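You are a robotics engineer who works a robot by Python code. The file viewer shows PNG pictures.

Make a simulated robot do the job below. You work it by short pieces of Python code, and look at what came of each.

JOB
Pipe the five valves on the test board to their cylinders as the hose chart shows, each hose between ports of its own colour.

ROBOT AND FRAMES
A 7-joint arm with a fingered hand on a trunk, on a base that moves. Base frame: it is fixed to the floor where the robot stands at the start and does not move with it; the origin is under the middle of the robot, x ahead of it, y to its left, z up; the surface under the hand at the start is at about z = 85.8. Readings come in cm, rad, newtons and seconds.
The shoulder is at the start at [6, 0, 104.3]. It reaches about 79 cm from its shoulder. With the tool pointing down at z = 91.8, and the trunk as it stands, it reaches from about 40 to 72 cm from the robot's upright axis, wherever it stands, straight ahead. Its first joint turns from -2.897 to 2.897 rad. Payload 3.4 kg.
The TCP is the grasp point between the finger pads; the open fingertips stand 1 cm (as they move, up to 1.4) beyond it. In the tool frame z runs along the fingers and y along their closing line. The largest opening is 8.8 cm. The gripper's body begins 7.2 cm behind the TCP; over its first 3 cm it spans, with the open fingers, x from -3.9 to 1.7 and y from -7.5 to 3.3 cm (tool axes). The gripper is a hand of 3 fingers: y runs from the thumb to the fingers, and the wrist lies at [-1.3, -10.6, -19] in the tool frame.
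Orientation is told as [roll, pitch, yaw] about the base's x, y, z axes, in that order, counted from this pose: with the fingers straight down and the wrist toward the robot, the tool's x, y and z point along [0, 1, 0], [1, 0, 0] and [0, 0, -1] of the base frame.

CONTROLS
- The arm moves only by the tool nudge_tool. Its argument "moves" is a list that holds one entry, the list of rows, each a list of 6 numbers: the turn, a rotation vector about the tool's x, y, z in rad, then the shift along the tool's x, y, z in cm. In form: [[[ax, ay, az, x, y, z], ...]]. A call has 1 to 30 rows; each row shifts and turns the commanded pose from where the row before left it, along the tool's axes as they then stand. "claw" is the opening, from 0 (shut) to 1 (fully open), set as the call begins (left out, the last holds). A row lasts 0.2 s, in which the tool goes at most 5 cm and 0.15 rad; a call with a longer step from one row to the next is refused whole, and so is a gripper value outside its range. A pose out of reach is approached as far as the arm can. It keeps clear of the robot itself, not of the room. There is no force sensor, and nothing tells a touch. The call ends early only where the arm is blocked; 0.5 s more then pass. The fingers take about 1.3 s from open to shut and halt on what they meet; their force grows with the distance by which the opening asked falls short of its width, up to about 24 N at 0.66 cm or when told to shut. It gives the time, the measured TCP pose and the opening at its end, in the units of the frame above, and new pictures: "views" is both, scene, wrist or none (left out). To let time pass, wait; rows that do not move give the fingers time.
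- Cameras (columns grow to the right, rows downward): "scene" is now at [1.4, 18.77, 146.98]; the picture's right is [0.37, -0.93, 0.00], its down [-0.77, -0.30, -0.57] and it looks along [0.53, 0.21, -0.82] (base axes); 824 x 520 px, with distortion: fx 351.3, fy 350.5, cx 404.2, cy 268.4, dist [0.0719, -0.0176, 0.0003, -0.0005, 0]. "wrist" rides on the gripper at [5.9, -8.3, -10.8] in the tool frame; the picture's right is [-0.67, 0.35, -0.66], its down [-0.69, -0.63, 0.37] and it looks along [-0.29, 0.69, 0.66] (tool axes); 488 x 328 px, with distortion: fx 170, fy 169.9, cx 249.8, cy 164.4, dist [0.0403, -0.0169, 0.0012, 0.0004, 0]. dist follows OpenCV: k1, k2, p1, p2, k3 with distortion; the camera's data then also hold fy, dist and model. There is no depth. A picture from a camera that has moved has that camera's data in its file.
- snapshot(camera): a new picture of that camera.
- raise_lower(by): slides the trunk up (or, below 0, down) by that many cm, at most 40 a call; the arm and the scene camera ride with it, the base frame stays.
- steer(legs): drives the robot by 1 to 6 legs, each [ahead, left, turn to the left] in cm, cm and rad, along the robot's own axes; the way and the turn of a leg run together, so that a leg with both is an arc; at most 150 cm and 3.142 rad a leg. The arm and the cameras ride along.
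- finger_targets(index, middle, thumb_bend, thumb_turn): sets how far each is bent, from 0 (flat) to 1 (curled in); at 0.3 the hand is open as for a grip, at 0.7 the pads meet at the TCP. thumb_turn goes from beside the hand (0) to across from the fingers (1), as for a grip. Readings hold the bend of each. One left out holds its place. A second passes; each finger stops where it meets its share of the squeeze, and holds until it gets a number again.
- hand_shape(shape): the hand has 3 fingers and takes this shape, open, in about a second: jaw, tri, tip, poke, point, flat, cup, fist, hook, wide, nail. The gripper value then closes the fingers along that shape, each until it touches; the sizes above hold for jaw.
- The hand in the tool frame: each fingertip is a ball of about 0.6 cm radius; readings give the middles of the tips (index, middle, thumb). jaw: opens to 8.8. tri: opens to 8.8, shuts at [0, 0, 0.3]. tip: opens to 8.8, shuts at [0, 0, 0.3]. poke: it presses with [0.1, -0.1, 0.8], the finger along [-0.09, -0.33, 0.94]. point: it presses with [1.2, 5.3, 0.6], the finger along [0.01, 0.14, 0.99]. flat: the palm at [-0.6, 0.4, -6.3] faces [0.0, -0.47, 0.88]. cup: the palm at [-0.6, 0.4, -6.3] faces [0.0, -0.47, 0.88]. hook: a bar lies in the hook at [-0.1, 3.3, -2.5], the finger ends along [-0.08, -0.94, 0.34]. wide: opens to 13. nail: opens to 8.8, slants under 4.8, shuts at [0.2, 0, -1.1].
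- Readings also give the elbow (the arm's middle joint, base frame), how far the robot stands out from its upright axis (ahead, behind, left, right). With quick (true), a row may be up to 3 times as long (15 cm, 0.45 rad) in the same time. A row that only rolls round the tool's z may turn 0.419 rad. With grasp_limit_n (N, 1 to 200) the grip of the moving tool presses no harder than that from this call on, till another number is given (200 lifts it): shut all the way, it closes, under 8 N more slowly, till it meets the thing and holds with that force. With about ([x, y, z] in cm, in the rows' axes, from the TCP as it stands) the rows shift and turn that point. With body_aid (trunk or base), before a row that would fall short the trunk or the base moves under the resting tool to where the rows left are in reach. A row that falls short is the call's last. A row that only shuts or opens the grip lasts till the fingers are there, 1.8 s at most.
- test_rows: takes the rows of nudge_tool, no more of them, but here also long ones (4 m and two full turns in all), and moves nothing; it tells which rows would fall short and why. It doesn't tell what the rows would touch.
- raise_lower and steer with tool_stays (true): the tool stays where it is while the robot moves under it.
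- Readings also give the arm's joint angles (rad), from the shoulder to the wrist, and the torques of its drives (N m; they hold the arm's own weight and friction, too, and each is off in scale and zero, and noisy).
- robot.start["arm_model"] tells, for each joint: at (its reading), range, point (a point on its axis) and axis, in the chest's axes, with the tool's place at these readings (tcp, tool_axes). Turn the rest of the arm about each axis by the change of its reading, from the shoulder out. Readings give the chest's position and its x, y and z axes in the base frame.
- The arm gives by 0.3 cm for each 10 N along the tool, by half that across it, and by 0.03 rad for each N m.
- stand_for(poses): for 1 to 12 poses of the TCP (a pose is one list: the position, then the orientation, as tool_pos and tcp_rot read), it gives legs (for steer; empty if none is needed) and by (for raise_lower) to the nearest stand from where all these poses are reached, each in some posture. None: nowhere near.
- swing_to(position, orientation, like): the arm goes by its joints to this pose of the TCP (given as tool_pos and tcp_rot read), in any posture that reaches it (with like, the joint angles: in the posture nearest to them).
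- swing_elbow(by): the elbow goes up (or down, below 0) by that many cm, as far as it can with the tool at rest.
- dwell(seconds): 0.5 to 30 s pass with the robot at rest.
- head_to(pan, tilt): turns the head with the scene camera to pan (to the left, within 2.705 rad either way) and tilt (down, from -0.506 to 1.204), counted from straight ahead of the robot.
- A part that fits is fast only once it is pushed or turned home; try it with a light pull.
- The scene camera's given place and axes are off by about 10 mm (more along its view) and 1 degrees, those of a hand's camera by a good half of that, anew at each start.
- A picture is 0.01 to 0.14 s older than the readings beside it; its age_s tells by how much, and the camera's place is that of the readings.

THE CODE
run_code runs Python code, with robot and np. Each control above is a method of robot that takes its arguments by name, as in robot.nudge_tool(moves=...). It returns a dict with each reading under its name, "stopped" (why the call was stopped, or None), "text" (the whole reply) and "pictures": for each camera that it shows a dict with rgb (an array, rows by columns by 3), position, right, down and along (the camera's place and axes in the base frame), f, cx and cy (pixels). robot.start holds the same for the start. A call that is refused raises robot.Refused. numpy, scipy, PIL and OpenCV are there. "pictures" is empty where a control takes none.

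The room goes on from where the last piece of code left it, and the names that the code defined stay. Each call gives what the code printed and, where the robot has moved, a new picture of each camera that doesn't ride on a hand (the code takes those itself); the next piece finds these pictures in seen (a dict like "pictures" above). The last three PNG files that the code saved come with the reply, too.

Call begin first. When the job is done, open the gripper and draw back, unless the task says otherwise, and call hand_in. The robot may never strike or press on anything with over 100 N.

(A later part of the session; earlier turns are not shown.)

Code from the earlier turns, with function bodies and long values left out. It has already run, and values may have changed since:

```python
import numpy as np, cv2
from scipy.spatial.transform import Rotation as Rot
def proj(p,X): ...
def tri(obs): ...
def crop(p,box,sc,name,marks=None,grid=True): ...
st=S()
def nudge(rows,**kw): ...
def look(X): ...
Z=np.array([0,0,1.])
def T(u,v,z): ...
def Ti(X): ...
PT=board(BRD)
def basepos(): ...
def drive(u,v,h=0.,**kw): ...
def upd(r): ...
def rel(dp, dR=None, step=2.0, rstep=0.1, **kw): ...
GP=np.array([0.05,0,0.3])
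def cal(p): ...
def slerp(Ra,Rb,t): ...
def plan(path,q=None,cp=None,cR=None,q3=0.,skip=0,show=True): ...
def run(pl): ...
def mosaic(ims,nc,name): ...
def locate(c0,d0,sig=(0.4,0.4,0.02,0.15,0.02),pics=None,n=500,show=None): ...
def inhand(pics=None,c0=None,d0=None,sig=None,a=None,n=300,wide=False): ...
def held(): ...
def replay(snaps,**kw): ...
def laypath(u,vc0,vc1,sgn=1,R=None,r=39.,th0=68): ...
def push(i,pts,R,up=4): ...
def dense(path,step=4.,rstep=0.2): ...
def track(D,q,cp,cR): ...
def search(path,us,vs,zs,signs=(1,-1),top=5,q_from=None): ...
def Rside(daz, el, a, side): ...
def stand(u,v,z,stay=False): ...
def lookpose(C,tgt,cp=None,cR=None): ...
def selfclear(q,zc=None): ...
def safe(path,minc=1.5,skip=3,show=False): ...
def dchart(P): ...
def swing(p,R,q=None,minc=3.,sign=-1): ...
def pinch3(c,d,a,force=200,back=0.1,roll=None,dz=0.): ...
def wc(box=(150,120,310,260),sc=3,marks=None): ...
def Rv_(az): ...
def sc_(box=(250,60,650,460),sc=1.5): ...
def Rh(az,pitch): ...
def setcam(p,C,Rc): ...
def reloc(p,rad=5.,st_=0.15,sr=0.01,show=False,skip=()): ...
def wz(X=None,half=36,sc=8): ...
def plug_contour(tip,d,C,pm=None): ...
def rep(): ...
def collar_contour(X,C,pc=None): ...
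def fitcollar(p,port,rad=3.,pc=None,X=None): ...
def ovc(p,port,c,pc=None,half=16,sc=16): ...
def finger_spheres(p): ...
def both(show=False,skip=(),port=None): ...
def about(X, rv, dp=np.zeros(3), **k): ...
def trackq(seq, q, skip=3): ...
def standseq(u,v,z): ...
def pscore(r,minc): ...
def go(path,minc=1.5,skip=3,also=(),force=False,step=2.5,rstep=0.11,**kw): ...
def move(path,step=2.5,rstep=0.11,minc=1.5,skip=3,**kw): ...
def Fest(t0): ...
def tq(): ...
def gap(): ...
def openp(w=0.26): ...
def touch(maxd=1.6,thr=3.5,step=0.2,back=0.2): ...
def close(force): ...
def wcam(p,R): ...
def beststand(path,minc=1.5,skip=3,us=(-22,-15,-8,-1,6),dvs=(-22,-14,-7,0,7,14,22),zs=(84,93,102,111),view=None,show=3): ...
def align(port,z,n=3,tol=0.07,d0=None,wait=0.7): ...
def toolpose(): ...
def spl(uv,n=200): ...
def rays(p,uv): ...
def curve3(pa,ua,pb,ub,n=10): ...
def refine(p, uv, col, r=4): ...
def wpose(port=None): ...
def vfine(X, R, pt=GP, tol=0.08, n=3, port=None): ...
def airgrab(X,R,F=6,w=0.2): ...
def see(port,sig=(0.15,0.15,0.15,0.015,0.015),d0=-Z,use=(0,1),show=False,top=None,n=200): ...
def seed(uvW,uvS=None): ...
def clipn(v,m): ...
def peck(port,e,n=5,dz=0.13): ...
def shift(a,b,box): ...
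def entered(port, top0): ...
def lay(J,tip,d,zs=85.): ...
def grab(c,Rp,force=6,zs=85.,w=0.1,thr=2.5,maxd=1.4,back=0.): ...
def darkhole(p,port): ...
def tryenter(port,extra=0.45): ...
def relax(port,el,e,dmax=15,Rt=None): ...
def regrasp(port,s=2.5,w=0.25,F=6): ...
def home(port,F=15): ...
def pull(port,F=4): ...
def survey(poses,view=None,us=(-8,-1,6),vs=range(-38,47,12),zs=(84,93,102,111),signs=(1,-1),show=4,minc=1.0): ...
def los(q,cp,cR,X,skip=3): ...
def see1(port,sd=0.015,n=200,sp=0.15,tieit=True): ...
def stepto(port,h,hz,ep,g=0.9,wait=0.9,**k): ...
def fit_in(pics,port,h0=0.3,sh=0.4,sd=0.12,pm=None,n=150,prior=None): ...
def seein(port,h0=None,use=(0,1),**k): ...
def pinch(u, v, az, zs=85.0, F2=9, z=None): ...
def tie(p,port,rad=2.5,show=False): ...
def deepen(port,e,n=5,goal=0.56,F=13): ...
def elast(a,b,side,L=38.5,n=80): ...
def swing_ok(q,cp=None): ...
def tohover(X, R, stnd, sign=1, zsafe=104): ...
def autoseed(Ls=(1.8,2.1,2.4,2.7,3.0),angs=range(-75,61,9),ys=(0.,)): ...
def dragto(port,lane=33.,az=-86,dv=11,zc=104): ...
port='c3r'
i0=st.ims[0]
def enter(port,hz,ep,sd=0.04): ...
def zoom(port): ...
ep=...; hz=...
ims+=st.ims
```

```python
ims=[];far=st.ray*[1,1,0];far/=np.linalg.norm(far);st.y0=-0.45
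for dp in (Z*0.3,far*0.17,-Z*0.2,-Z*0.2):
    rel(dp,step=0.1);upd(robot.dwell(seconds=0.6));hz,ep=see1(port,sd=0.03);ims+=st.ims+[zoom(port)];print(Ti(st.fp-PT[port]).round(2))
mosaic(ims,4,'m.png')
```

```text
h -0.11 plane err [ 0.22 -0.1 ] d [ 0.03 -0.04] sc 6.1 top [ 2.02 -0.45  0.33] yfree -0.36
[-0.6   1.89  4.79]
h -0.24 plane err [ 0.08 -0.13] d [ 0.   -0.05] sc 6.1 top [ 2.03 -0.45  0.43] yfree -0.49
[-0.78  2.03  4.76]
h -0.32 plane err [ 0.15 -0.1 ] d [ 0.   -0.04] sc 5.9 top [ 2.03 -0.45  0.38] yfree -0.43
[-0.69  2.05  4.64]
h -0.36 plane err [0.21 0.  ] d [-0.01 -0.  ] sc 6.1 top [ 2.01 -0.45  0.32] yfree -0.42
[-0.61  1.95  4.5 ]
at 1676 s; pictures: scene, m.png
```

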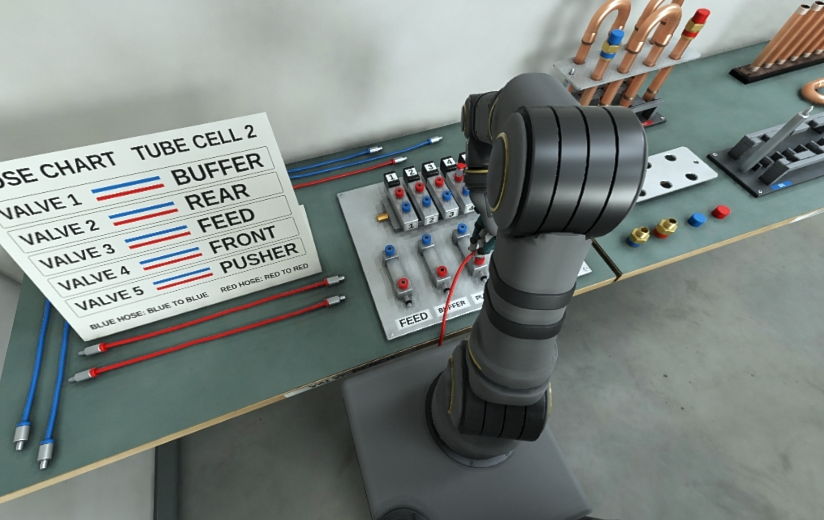

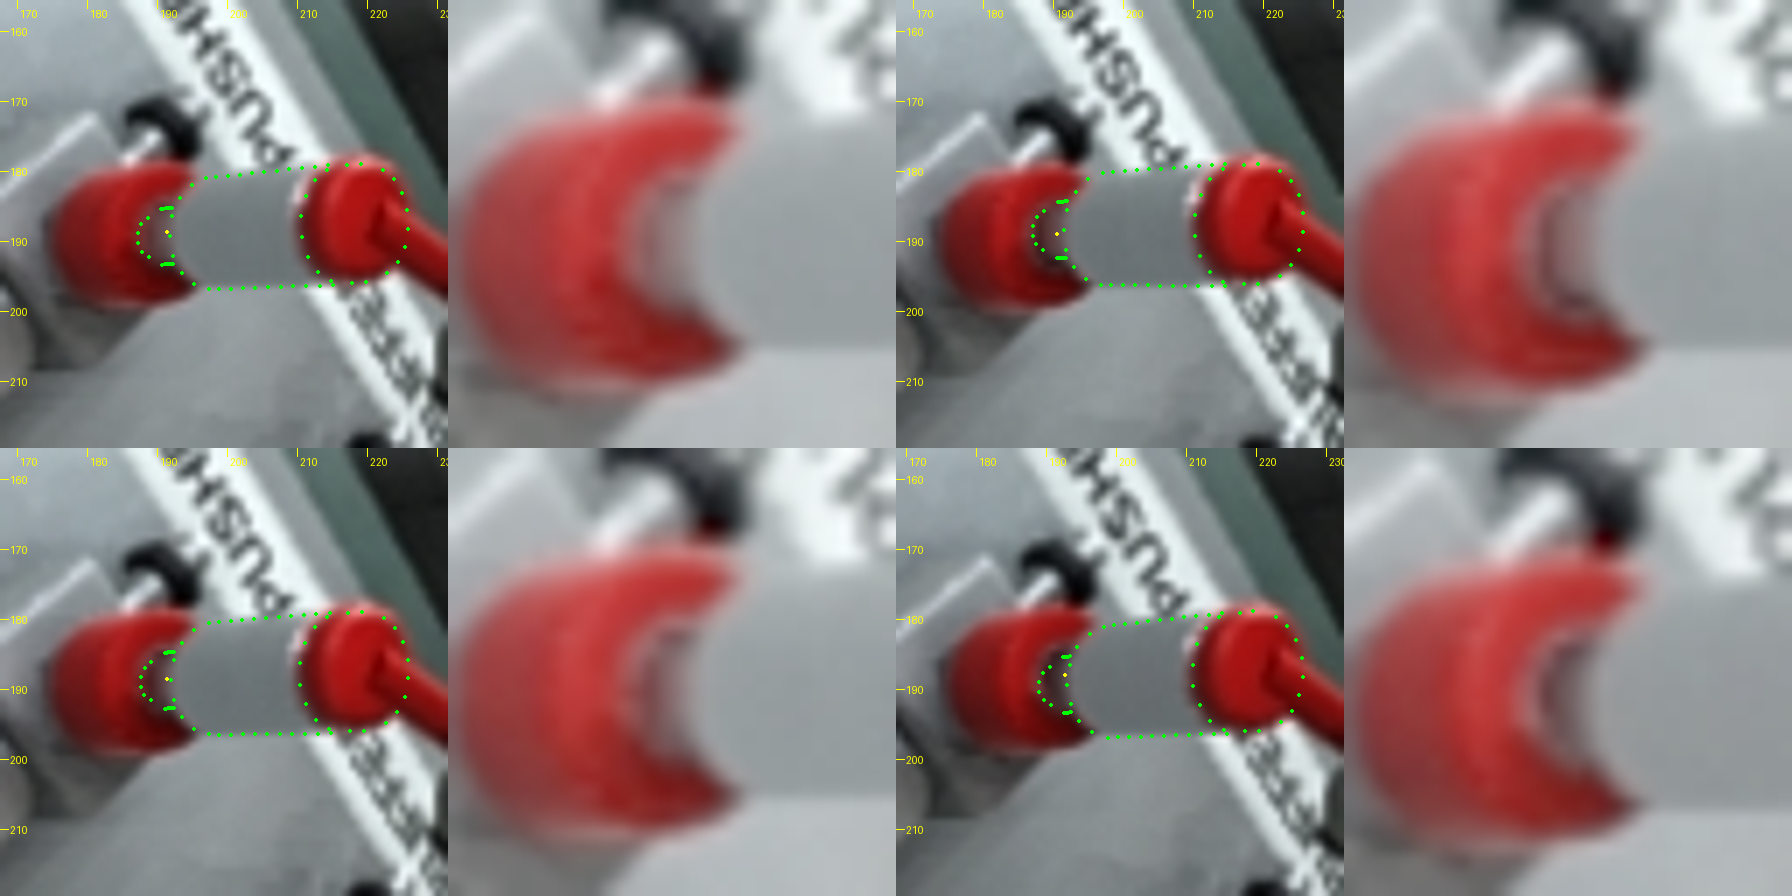

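```python
ims=[];st.y0=-0.53;e=seein(port,0.25,sh=0.08,sd=0.06);ims+=st.ims;st.t0=tq()
def relax(port,el,e,dmax=15,Rt=None,y1=None):
    sc0=st.sc;R0=st.R.copy();r=st.tp+st.tR@GP-st.J;e00=np.degrees(np.arcsin(r[2]/np.linalg.norm(r)));y00=st.y0;x00=max(st.top[0],0.5)
    for i in range(9):
        r=st.tp+st.tR@GP-st.J;L=np.linalg.norm(r);e0=np.degrees(np.arcsin(r[2]/L))
        if e0<el+4: break
        e1d=max(el,e0-dmax);e1=np.radians(e1d);h=r*[1,1,0]/np.hypot(r[0],r[1]);r1=L*(np.cos(e1)*h+np.sin(e1)*Z);dp=r1-r-clipn(e,0.25)*0.8
        if Rt is None: rel(dp,step=0.3)
        else: about(st.fp+st.fR@GP,Rot.from_matrix(slerp(R0,Rt,min(1,(e00-e1d)/(e00-el)))@st.R.T).as_rotvec(),dp,step=0.3,rstep=0.03)
        st.y0=y00*np.clip(0.15+0.85*(st.top[0]-0.3)/x00,0.15,1)   # the hose's yaw in the pinch fades as it turns upright
        e=seein(port,max(0.25,st.h),sh=0.08,sd=0.07);ims.extend(st.ims)
        if st.sc<0.7*sc0 or np.linalg.norm(e)>0.7: print('STOP');break
    return e
e=relax(port,-48,e,13,Rh(-86,36))
mosaic(ims,4,'m.png')
```

```text
depth 0.28 top off [0.08 0.12] tool top [ 2.04 -0.51  0.23] pinch-J [-0.73  1.85  0.55] gap 1.49 sc 260 dark 0.00
depth 0.35 top off [-0.17  0.1 ] tool top [ 1.85 -0.48 -0.3 ] pinch-J [-0.69  1.83  0.09] gap 1.49 sc 262 dark 0.00
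depth 0.27 top off [-0.07  0.02] tool top [ 1.52 -0.43 -0.92] pinch-J [-0.62  1.8  -0.46] gap 1.53 sc 251 dark 0.00
depth 0.20 top off [ 0.   -0.12] tool top [ 1.15 -0.35 -1.38] pinch-J [-0.53  1.76 -0.9 ] gap 1.53 sc 252 dark 0.00
depth 0.14 top off [-0.04 -0.33] tool top [ 0.86 -0.29 -1.75] pinch-J [-0.47  1.77 -1.26] gap 1.47 sc 259 dark 0.00
depth 0.22 top off [-0.11 -0.29] tool top [ 0.46 -0.17 -1.91] pinch-J [-0.28  1.62 -1.54] gap 1.35 sc 247 dark 0.00
depth 0.28 top off [-0.1  -0.14] tool top [ 0.34 -0.11 -1.91] pinch-J [-0.24  1.53 -1.6 ] gap 1.35 sc 242 dark 0.00
at 1686 s; pictures: scene, m.png
```

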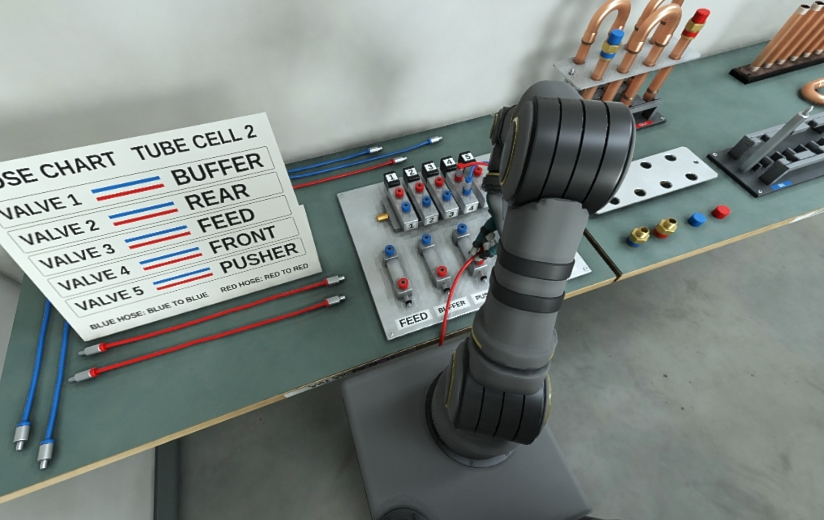

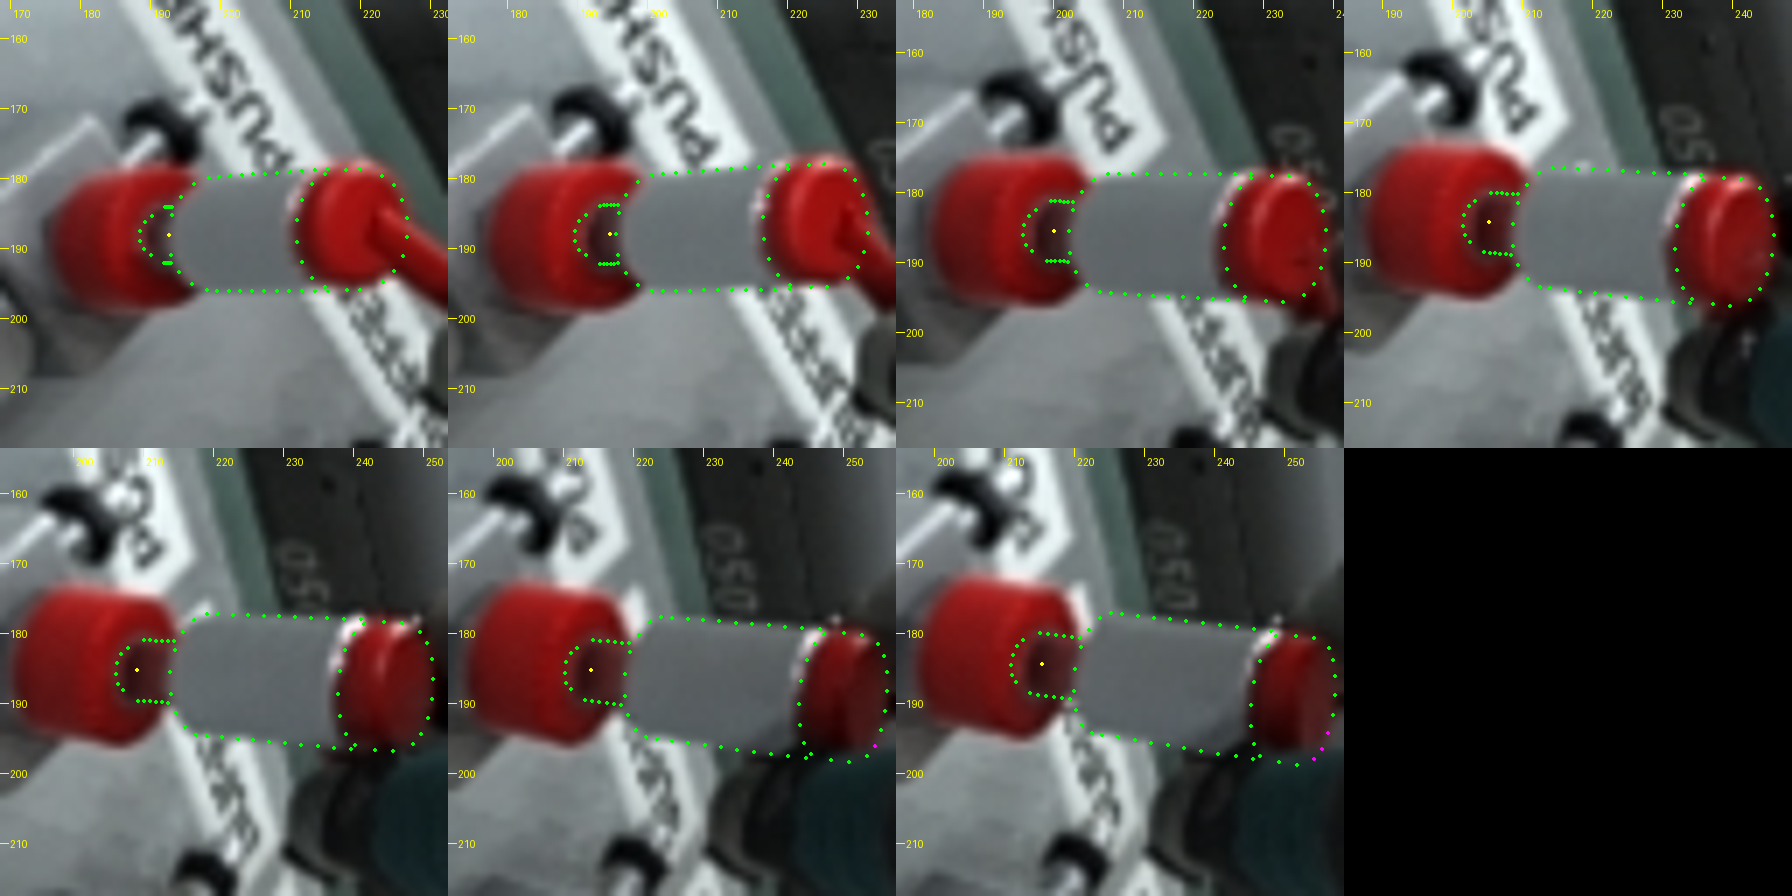

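```python
ims=[];e=deepen(port,e,n=7);ims=ims[-2:]
if st.h>=0.54:
    st.held=False;rel(Z*0.1,step=0.1);ok=regrasp(port);print(ok)
mosaic(ims,4,'m.png')
```

```text
F [-2.2  0.4  6.5] depth 0.49 top off [ 0.1  -0.22] tool top [ 0.28 -0.15 -2.02] pinch-J [-0.26  1.54 -1.73] gap 1.29 sc 228 dark 0.28
F [-2.6  1.6  9.1] depth 0.58 top off [ 0.01 -0.3 ] tool top [ 0.15 -0.1  -2.01] pinch-J [-0.22  1.44 -1.8 ] gap 1.29 sc 232 dark 0.28
F [-4.2  2.5 11.3] depth 0.59 top off [ 0.03 -0.29] tool top [ 0.02 -0.09 -2.03] pinch-J [-0.18  1.35 -1.89] gap 1.29 sc 229 dark 0.28
F [-5.   2.8 14.3] depth 0.53 top off [ 0.08 -0.35] tool top [-0.08 -0.13 -2.2 ] pinch-J [-0.22  1.36 -2.09] gap 1.29 sc 216 dark 0.03
F [-4.   2.8 15.5] depth 0.63 top off [-0.01 -0.28] tool top [-0.16 -0.08 -2.14] pinch-J [-0.16  1.27 -2.09] gap 1.29 sc 216 dark 0.12
F [-5.7  2.7 15.3] depth 0.77 top off [ 0.02 -0.16] tool top [-0.24 -0.09 -2.13] pinch-J [-0.16  1.2  -2.13] gap 1.29 sc 203 dark 0.34
depth 0.67 top off [ 0.01 -0.11] tool top [-0.55  0.1  -2.13] pinch-J [ 0.03  0.98 -2.3 ] gap 3.46 sc 180 dark 0.66
err [ 0.   -0.03  0.04]
gap 2.11 [[0.12, 1.05, 0.36], [-0.64, -0.24, -4.65], [-0.03, -1.06, 0.23]]
True
at 1700 s; pictures: scene, m.png
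```

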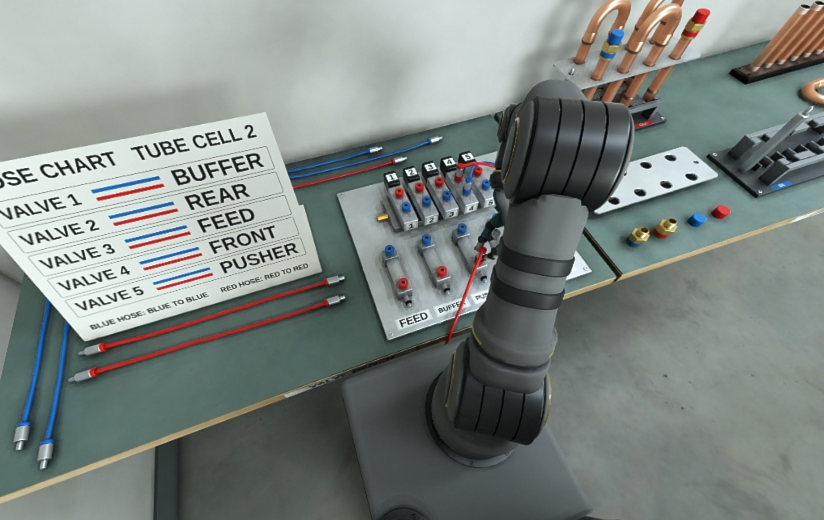

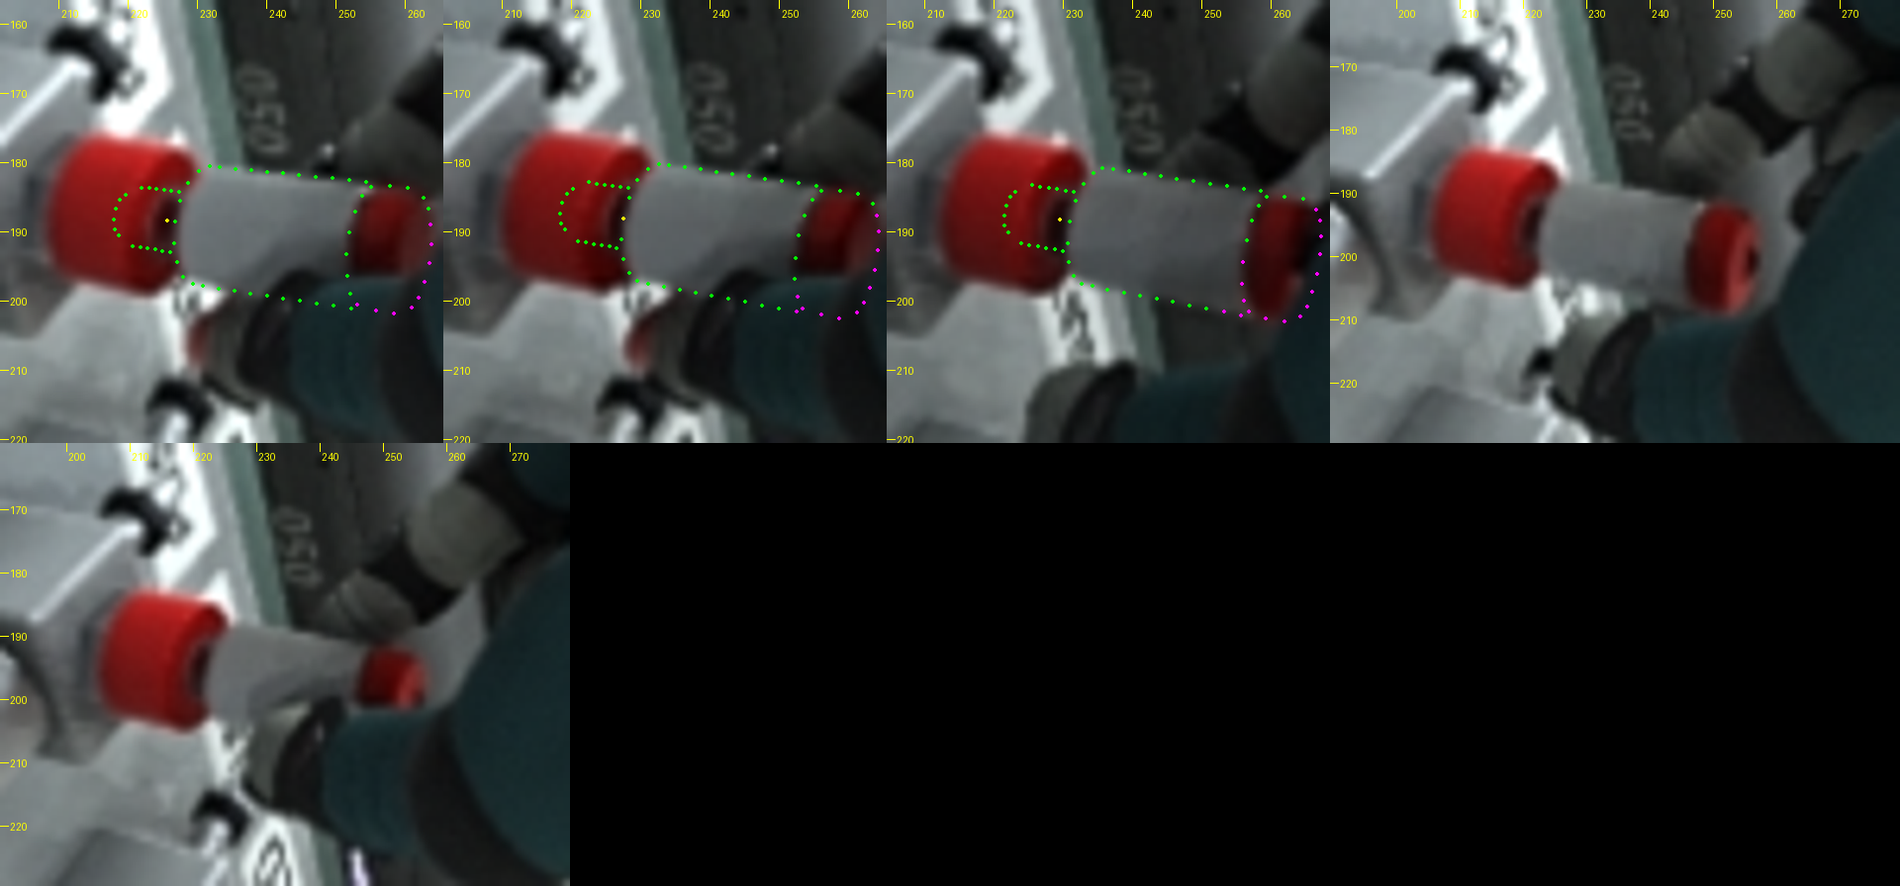

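```python
ims=[];home(port);pull(port)
rel(Z*7,step=1.5)
mosaic(ims,3,'m.png')
p=cal(look(T(25,-12,85)));st.sp=p;crop(p,(250,100,600,450),3,'s.png')
```

```text
[(0.09, 7.3), (0.15, 12.3), (0.29, 18.8)] [[0.1, 0.97, 0.37], [-0.74, -0.26, -5.02], [-0.28, -1.04, 0.22]]
pull [-6.8, -8.3, -8.9]
depth 0.78 top off [-0.1   0.04] tool top [0.33 0.01 0.82] pinch-J [ 0.   -0.09  0.58] gap 3.47 sc 269 dark 0.00
at 1716 s; pictures: scene, m.png, s.png
```

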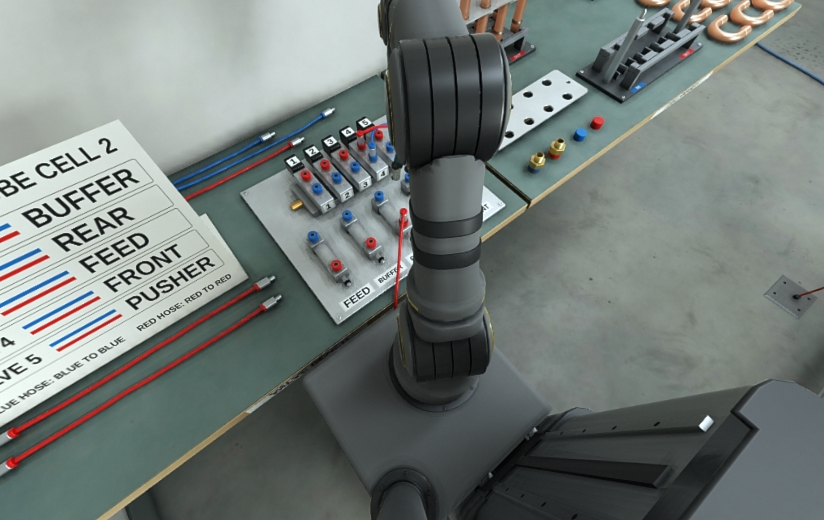

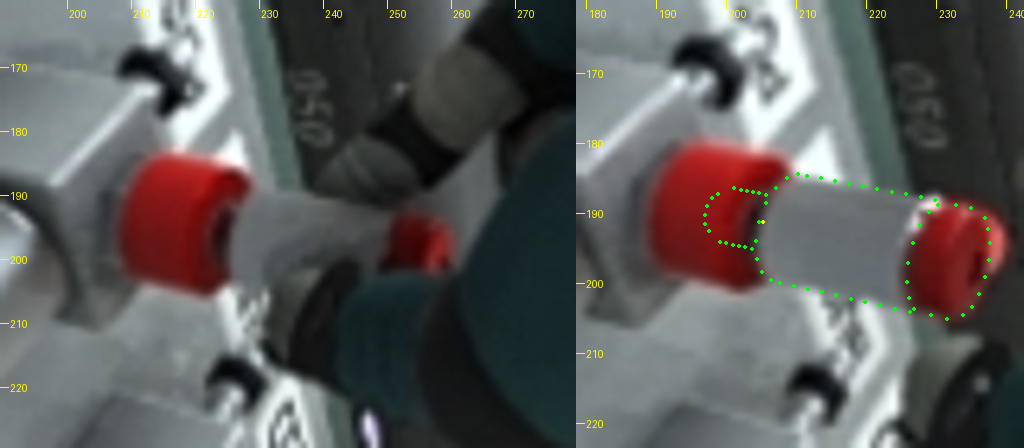

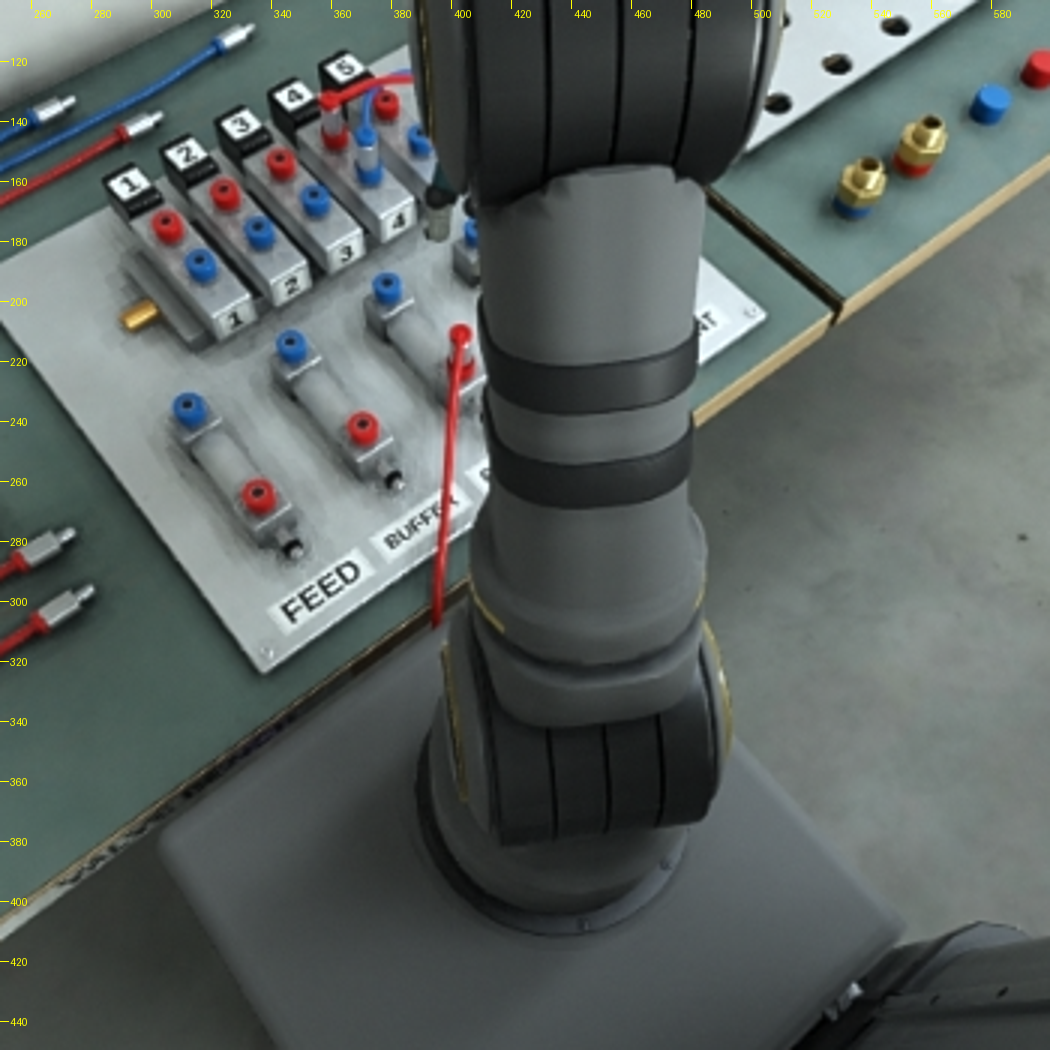

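```python
def home(port,F=16,fmax=27):
    nudge([[0]*6]*2,claw=0.0,grasp_limit_n=F);upd(robot.dwell(seconds=0.6));rel(-Z*0.1,step=0.1);t0=tq();wpose(port);z0=st.tp[2];log=[];need=1.2-st.h
    for i in range(11):
        rel(-Z*0.2,step=0.1);f=Fest(t0);wpose(port);dz=z0-st.tp[2];log.append((round(float(dz),2),Ti(f).round(0).tolist()))
        if f[2]>fmax or (f[2]>17 and dz>need+0.35) or dz>need+0.65: break
    print(log,st.r['fingertips']);ims.append(wc((190,160,280,230),6.4));return log
rel(-Z*6.5,step=1.0);ims=[];st.h=0.78
ok=regrasp(port)
if ok: home(port)
mosaic(ims,4,'m.png')
```

```text
depth 0.77 top off [-0.12  0.07] tool top [0.63 0.16 1.22] pinch-J [ 0.13 -0.07  1.09] gap 3.47 sc 273 dark 0.00
err [-0.06 -0.05  0.01]
gap 2.16 [[0.11, 0.94, 0.33], [-0.71, -0.18, -4.85], [0.02, -1.22, 0.17]]
weak tie 4.8002543
[(0.05, [-0.0, -1.0, 8.0]), (0.13, [-1.0, -1.0, 12.0]), (0.29, [-1.0, 1.0, 17.0]), (0.31, [-0.0, 0.0, 21.0]), (0.74, [0.0, 0.0, 9.0]), (0.94, [1.0, 1.0, 12.0]), (0.98, [0.0, -0.0, 12.0]), (1.19, [1.0, -4.0, 13.0])] [[0.18, 0.72, 0.26], [-0.66, -0.15, -4.92], [0.47, -0.95, 0.26]]
at 1735 s; pictures: scene, m.png
```

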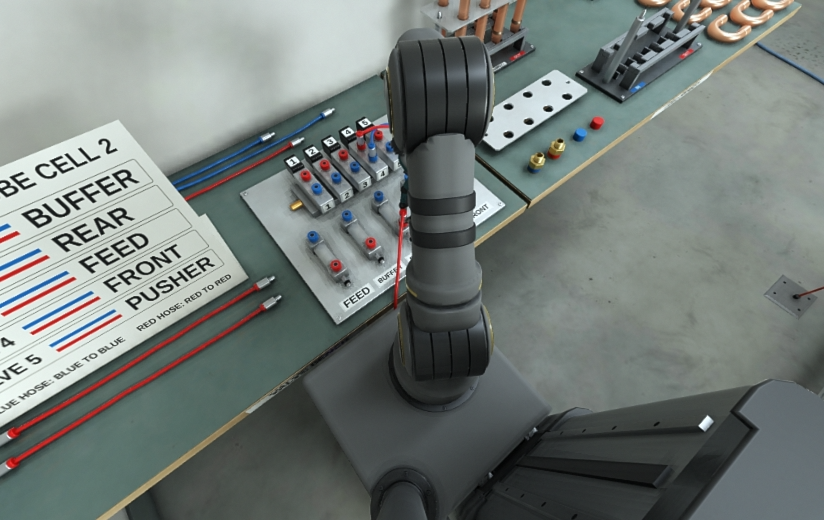

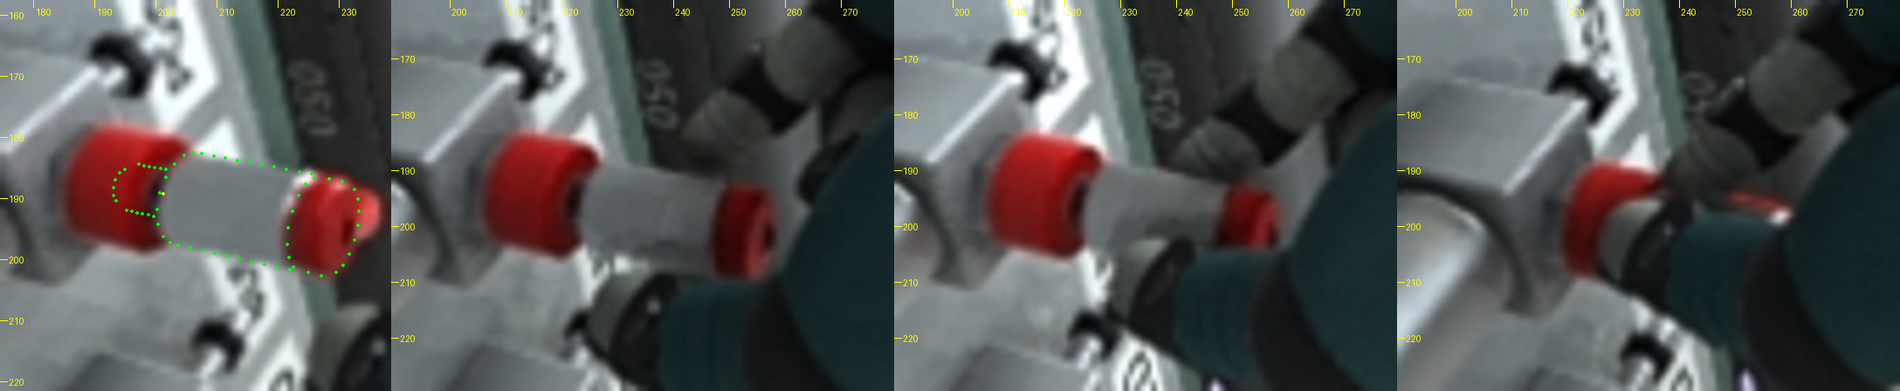

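```python
def pull(port,F=4):
    rel(Z*0.4,step=0.2);openp(0.22);e=vfine(PT[port]+Z*1.5,st.R,port=port,tol=0.12,n=2);g=close(F);t0=tq();log=[]
    for i in range(3): rel(Z*0.25,step=0.13);log.append(round(float(Fest(t0)[2]),1))
    print('pull',log,'gap %.2f'%g);openp(0.25);rel(Z*1.3,step=0.5);seein(port,1.1,sh=0.3,sd=0.02);ims.extend(st.ims);return st.h>1.1
def home(port,F=16,fmax=27):
    nudge([[0]*6]*2,claw=0.0,grasp_limit_n=F);upd(robot.dwell(seconds=0.6));rel(-Z*0.1,step=0.1);t0=tq();wpose(port);z0=st.tp[2];log=[];need=1.2-st.h
    for i in range(11):
        rel(-Z*0.2,step=0.1);f=Fest(t0);wpose(port);dz=z0-st.tp[2];log.append((round(float(dz),2),round(float(f[2]))))
        if f[2]>fmax or (f[2]>15 and dz>need+0.3) or dz>need+0.45: break
    print(log,st.r['fingertips']);ims.append(wc((190,160,280,230),6.4));return log
ims=[];print(pull(port));rel(Z*7,step=1.5);mosaic(ims,3,'m.png')
wpose();A=st.W;crop(A,(100,60,400,328),4,'w.png')
```

```text
weak tie 4.535434
pull [-5.0, -5.6, -6.2] gap 2.34
depth 1.22 top off [-0.07 -0.03] tool top [ 0.63 -0.08  0.97] pinch-J [-0.12  0.06  0.88] gap 3.51 sc 262 dark 0.00
True
at 1747 s; pictures: scene, m.png, w.png
```

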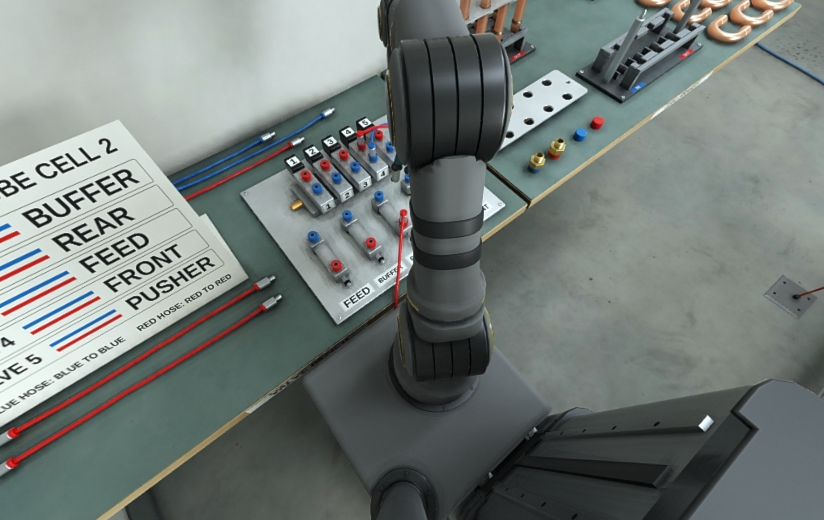

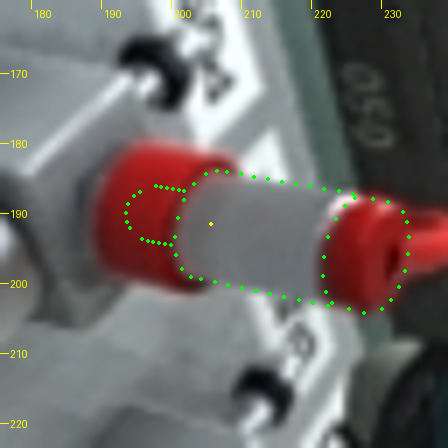

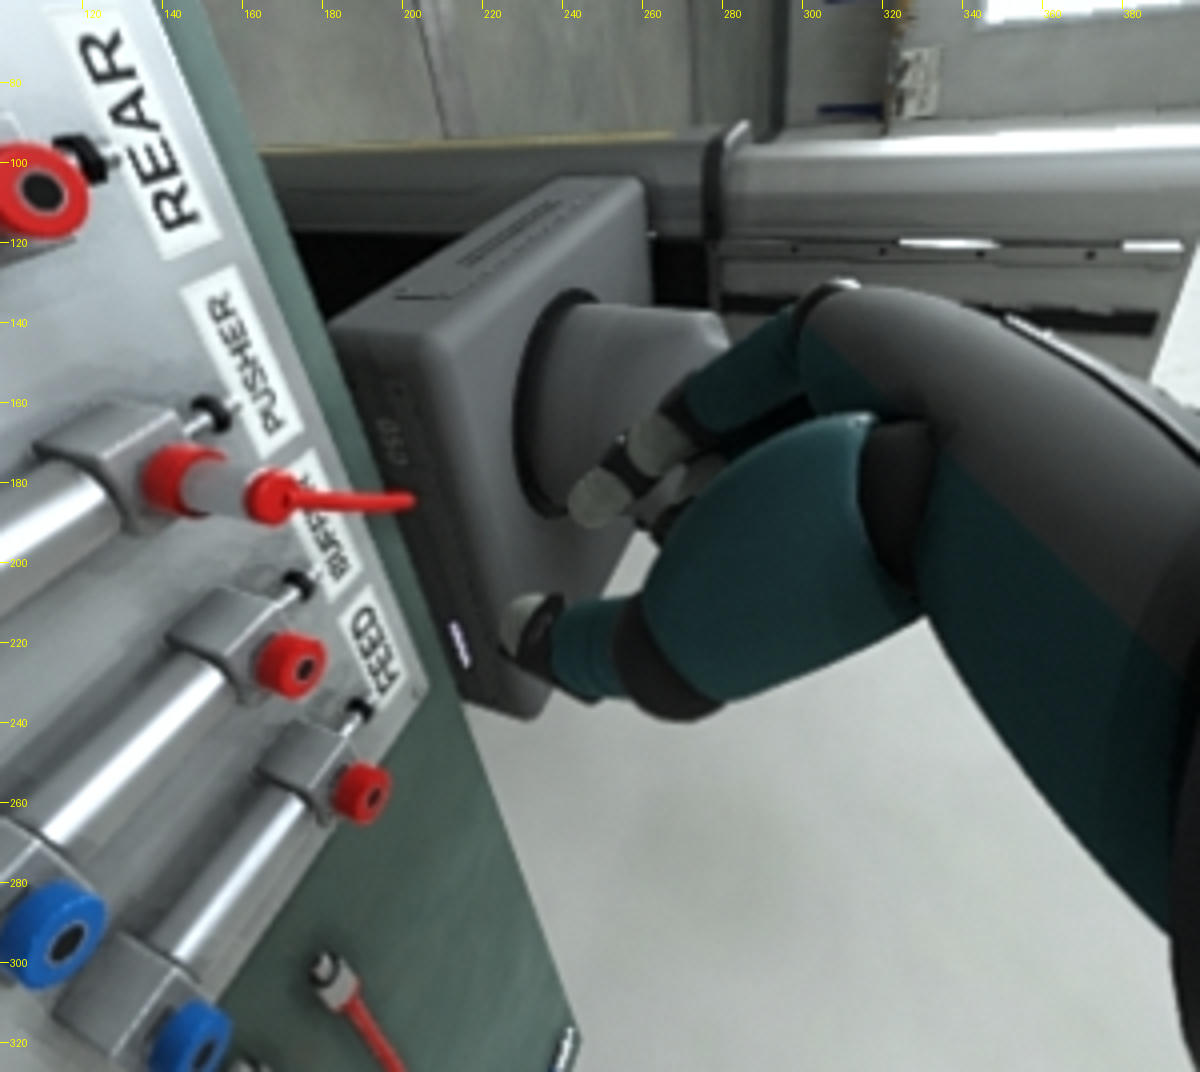

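```python
upd(robot.raise_lower(by=7.))
drive(-8,basepos()[1])
tohover(T(31,-19,99),Rv_(140),(-8,-31,97))
wpose();A=st.W;look(T(28,-15,85));both();S=st.S
mosaic([crop(A,(60,40,340,328),3.2,None),crop(S,(280,150,520,400),3.6,None)],2,'m.png')
```

```text
base [-8.406 -8.54  -0.009]
swung [-0.13 -0.26 -0.03  2.1   0.58  0.91 -1.09] dq 0.06 (17.4, 'cyl', 1)
base [ -7.726 -31.096  -0.007]
at [ 30.9 -19.1  98.9] [-0.14 -0.26 -0.02  2.11  0.58  0.9  -1.09]
at 1761 s; pictures: scene, m.png
```

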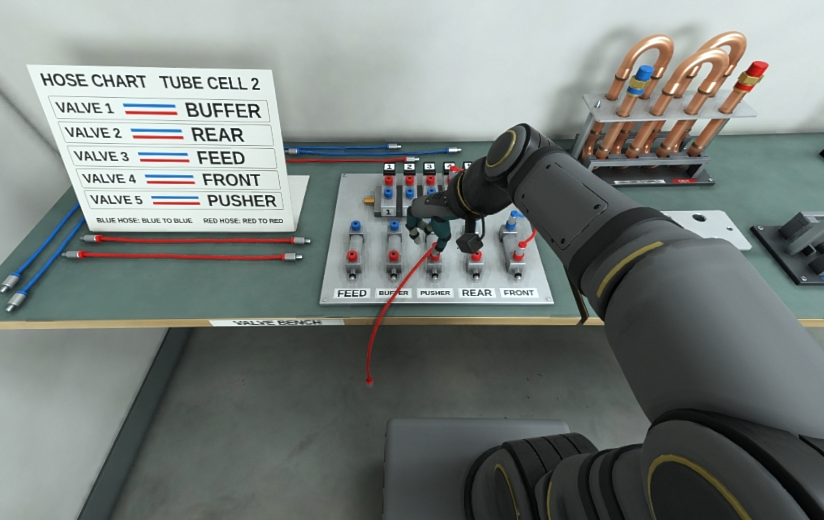

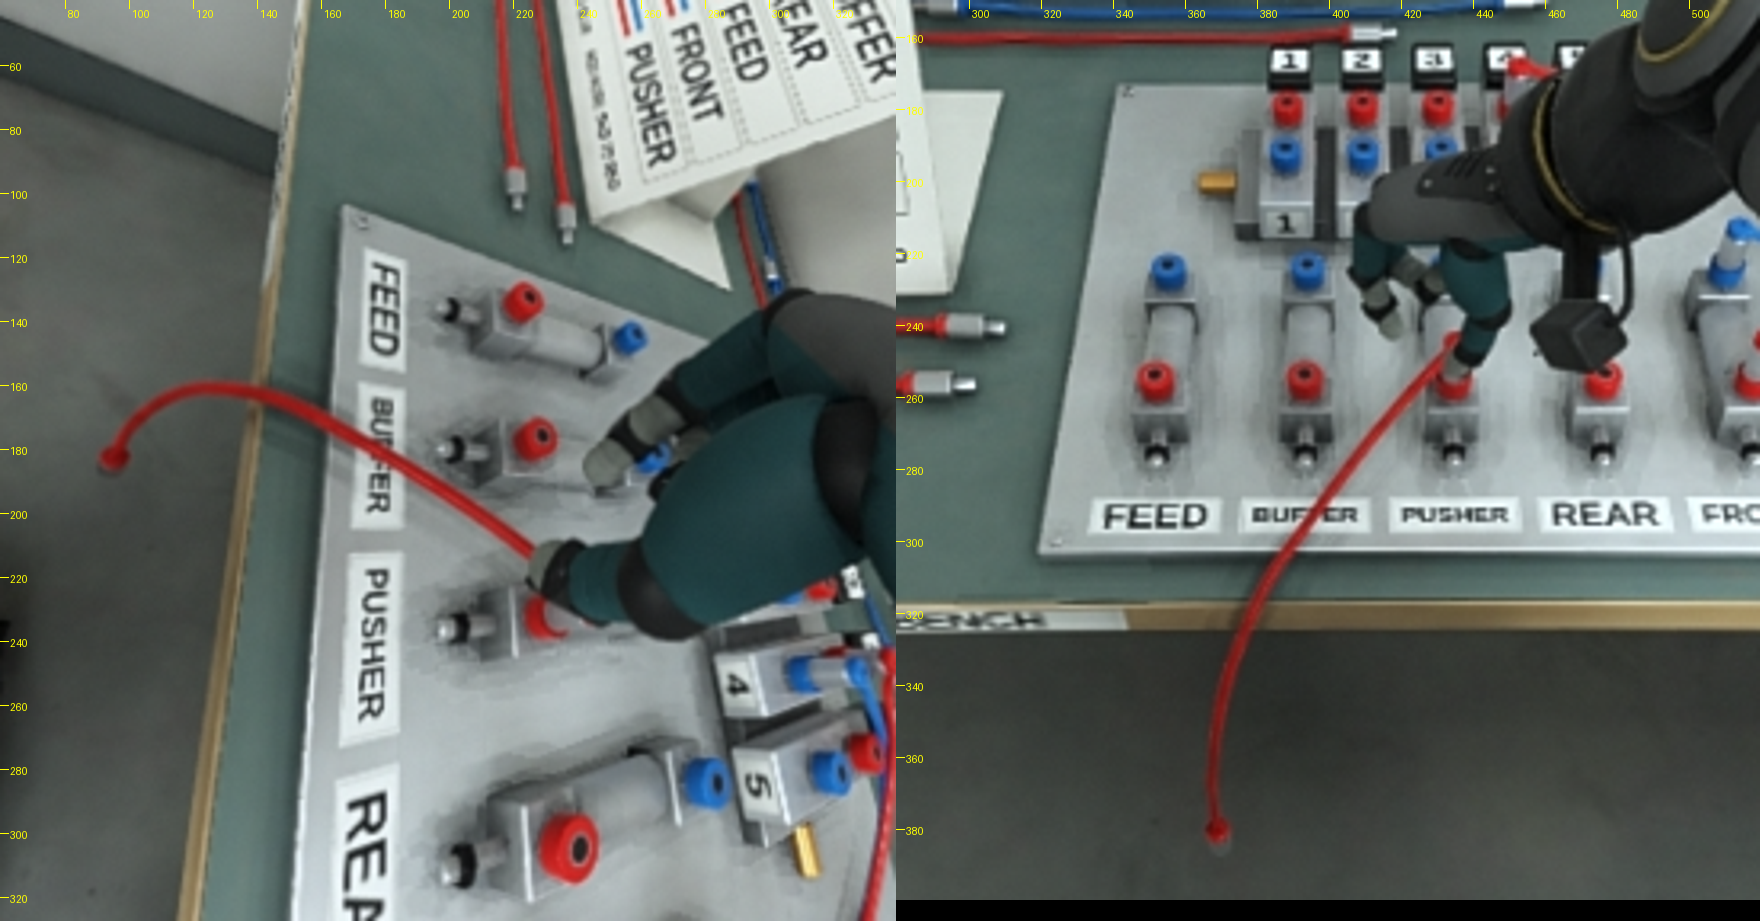

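```python
ua=refine(A,[(222,210),(205,197),(185,185),(165,173),(145,164),(125,161),(108,167),(98,179)],'r');ub=refine(S,[(431,248),(414,267),(400,285),(388,304),(378,322),(371,342),(368,362),(368,379)],'r')
C=curve3(A,ua,S,ub,10);print(np.c_[Ti(C[:,:3]),C[:,3]].round(2));print(Ti(tri([(A,(95,182)),(S,(368.5,380.5))])[0]))
```

```text
[[ 33.62 -18.76  91.49   0.01]
 [ 31.98 -17.56  91.31   0.01]
 [ 30.61 -16.34  90.61   0.  ]
 [ 29.4  -15.01  89.41   0.01]
 [ 28.17 -13.62  87.99   0.  ]
 [ 26.73 -12.4   86.95   0.01]
 [ 25.29 -11.22  85.37   0.  ]
 [ 23.94  -9.78  81.71   0.  ]
 [ 22.64  -8.42  75.61   0.  ]
 [ 21.73  -7.74  66.96   0.02]]
[21.557 -7.52  63.871]
at 1761 s; pictures: none, as the robot has not moved
```

```python
Rp=Rv_(136);openp(0.25)
move([(T(30.6,-16.3,94),Rp),(T(30.6,-16.3,89.2),Rp)],step=1.,minc=-2);ims=[wc((170,140,290,250),4)]
print(close(8));ims.append(wc((170,140,290,250),4))
path=[(T(29.5,-15,92),Rv_(136)),(T(27,-11,95),Rv_(130)),(T(26,-2,99),Rv_(117))]
move(path,step=1.2,minc=-2);ims.append(wc((130,110,290,250),3.2));look(T(28,0,85));ims.append(sc_((250,150,550,400),2.5))
mosaic(ims,2,'m.png')
```

```text
0.54
path: end q [ 0.12 -0.27  0.89  2.02  0.02  0.68  0.32] clear (4.6, 'cyl', 3) self 0.0
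Traceback (most recent call last):
  File "code253", line 5, in <module>
    move(path,step=1.2,minc=-2);ims.append(wc((130,110,290,250),3.2));look(T(28,0,85));ims.append(sc_((250,150,550,400),2.5))
    ~~~~^^^^^^^^^^^^^^^^^^^^^^^
  File "code136", line 2, in move
    if not safe(path,minc,skip): raise RuntimeError('path refused')
                                 ^^^^^^^^^^^^^^^^^^^^^^^^^^^^^^^^^^
RuntimeError: path refused
at 1768 s; pictures: scene
```

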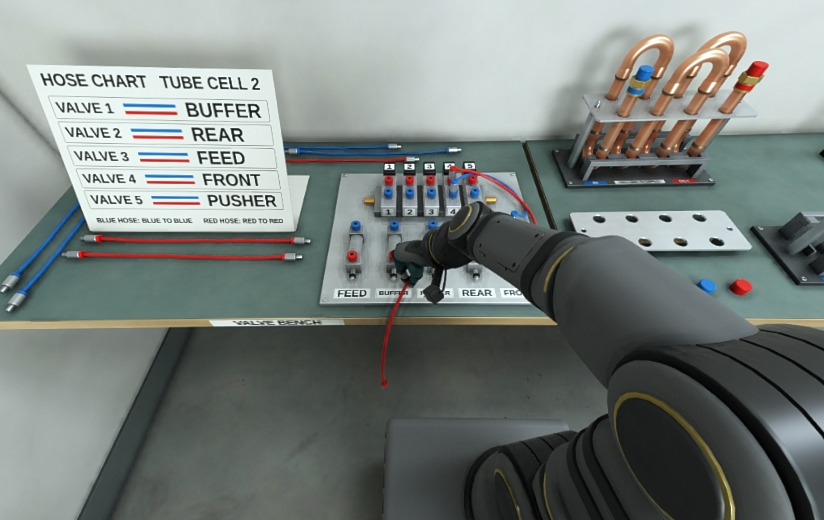

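```python
also=[(T(28,6,99),Rv_(107)),(T(33,11,96),Rv_(96)),(T(33.5,12.8,87),Rv_(94))]
go(path,also=also,step=1.2,minc=-2,force=True);ims.append(wc((130,110,290,250),3.2));look(T(28,0,85));ims.append(sc_((250,150,550,400),2.5))
mosaic(ims,2,'m.png')
```

```text
1.77 (-22, -14.0, 93) 0.33 0.6 (2.0, 'cyl', 3) [-0.61  0.52 -0.06  1.41 -0.43  0.67  0.77] 
base [-22.071 -14.181  -0.01 ]
through err [ 0.429 -1.865 -0.66 ]
Traceback (most recent call last):
  File "code254", line 2, in <module>
    go(path,also=also,step=1.2,minc=-2,force=True);ims.append(wc((130,110,290,250),3.2));look(T(28,0,85));ims.append(sc_((250,150,550,400),2.5))
    ~~^^^^^^^^^^^^^^^^^^^^^^^^^^^^^^^^^^^^^^^^^^^^
  File "code135", line 48, in go
    move(path,step=step,rstep=rstep,minc=minc,skip=skip)
    ~~~~^^^^^^^^^^^^^^^^^^^^^^^^^^^^^^^^^^^^^^^^^^^^^^^^
  File "code136", line 8, in move
    if r['stopped'] or e>2.: raise RuntimeError('fell short %s %.1f'%(r['stopped'],e))
                             ^^^^^^^^^^^^^^^^^^^^^^^^^^^^^^^^^^^^^^^^^^^^^^^^^^^^^^^^^
RuntimeError: fell short None 2.0
at 1783 s; pictures: scene
```

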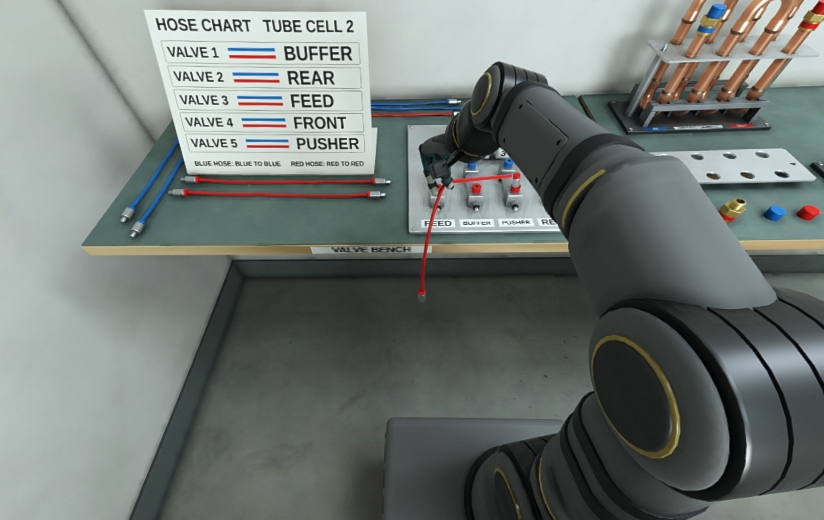

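```python
t0=tq();print(Ti(st.p),gap(),st.r['fingertips']);ims=[wc((170,140,310,260),4)]
d=PT['c3r']+Z*2.6-st.p;d/=np.linalg.norm(d);rel(d*3.0,step=0.6);print(Ti(Fest(t0)).round(1),Ti(st.p),gap());ims.append(wc((170,140,310,260),4));ims.append(sc_((380,130,560,310),4))
mosaic(ims,3,'m.png')
```

```text
[26.018 -3.913 98.34 ] -0.20000000000000007 [[0.44, -0.92, -0.19], [-0.69, -0.15, -4.93], [-2.67, -0.72, -0.31]]
[-23.4  24.5  15. ] [26.929 -4.657 98.   ] -0.9600000000000001
at 1789 s; pictures: scene, m.png
```

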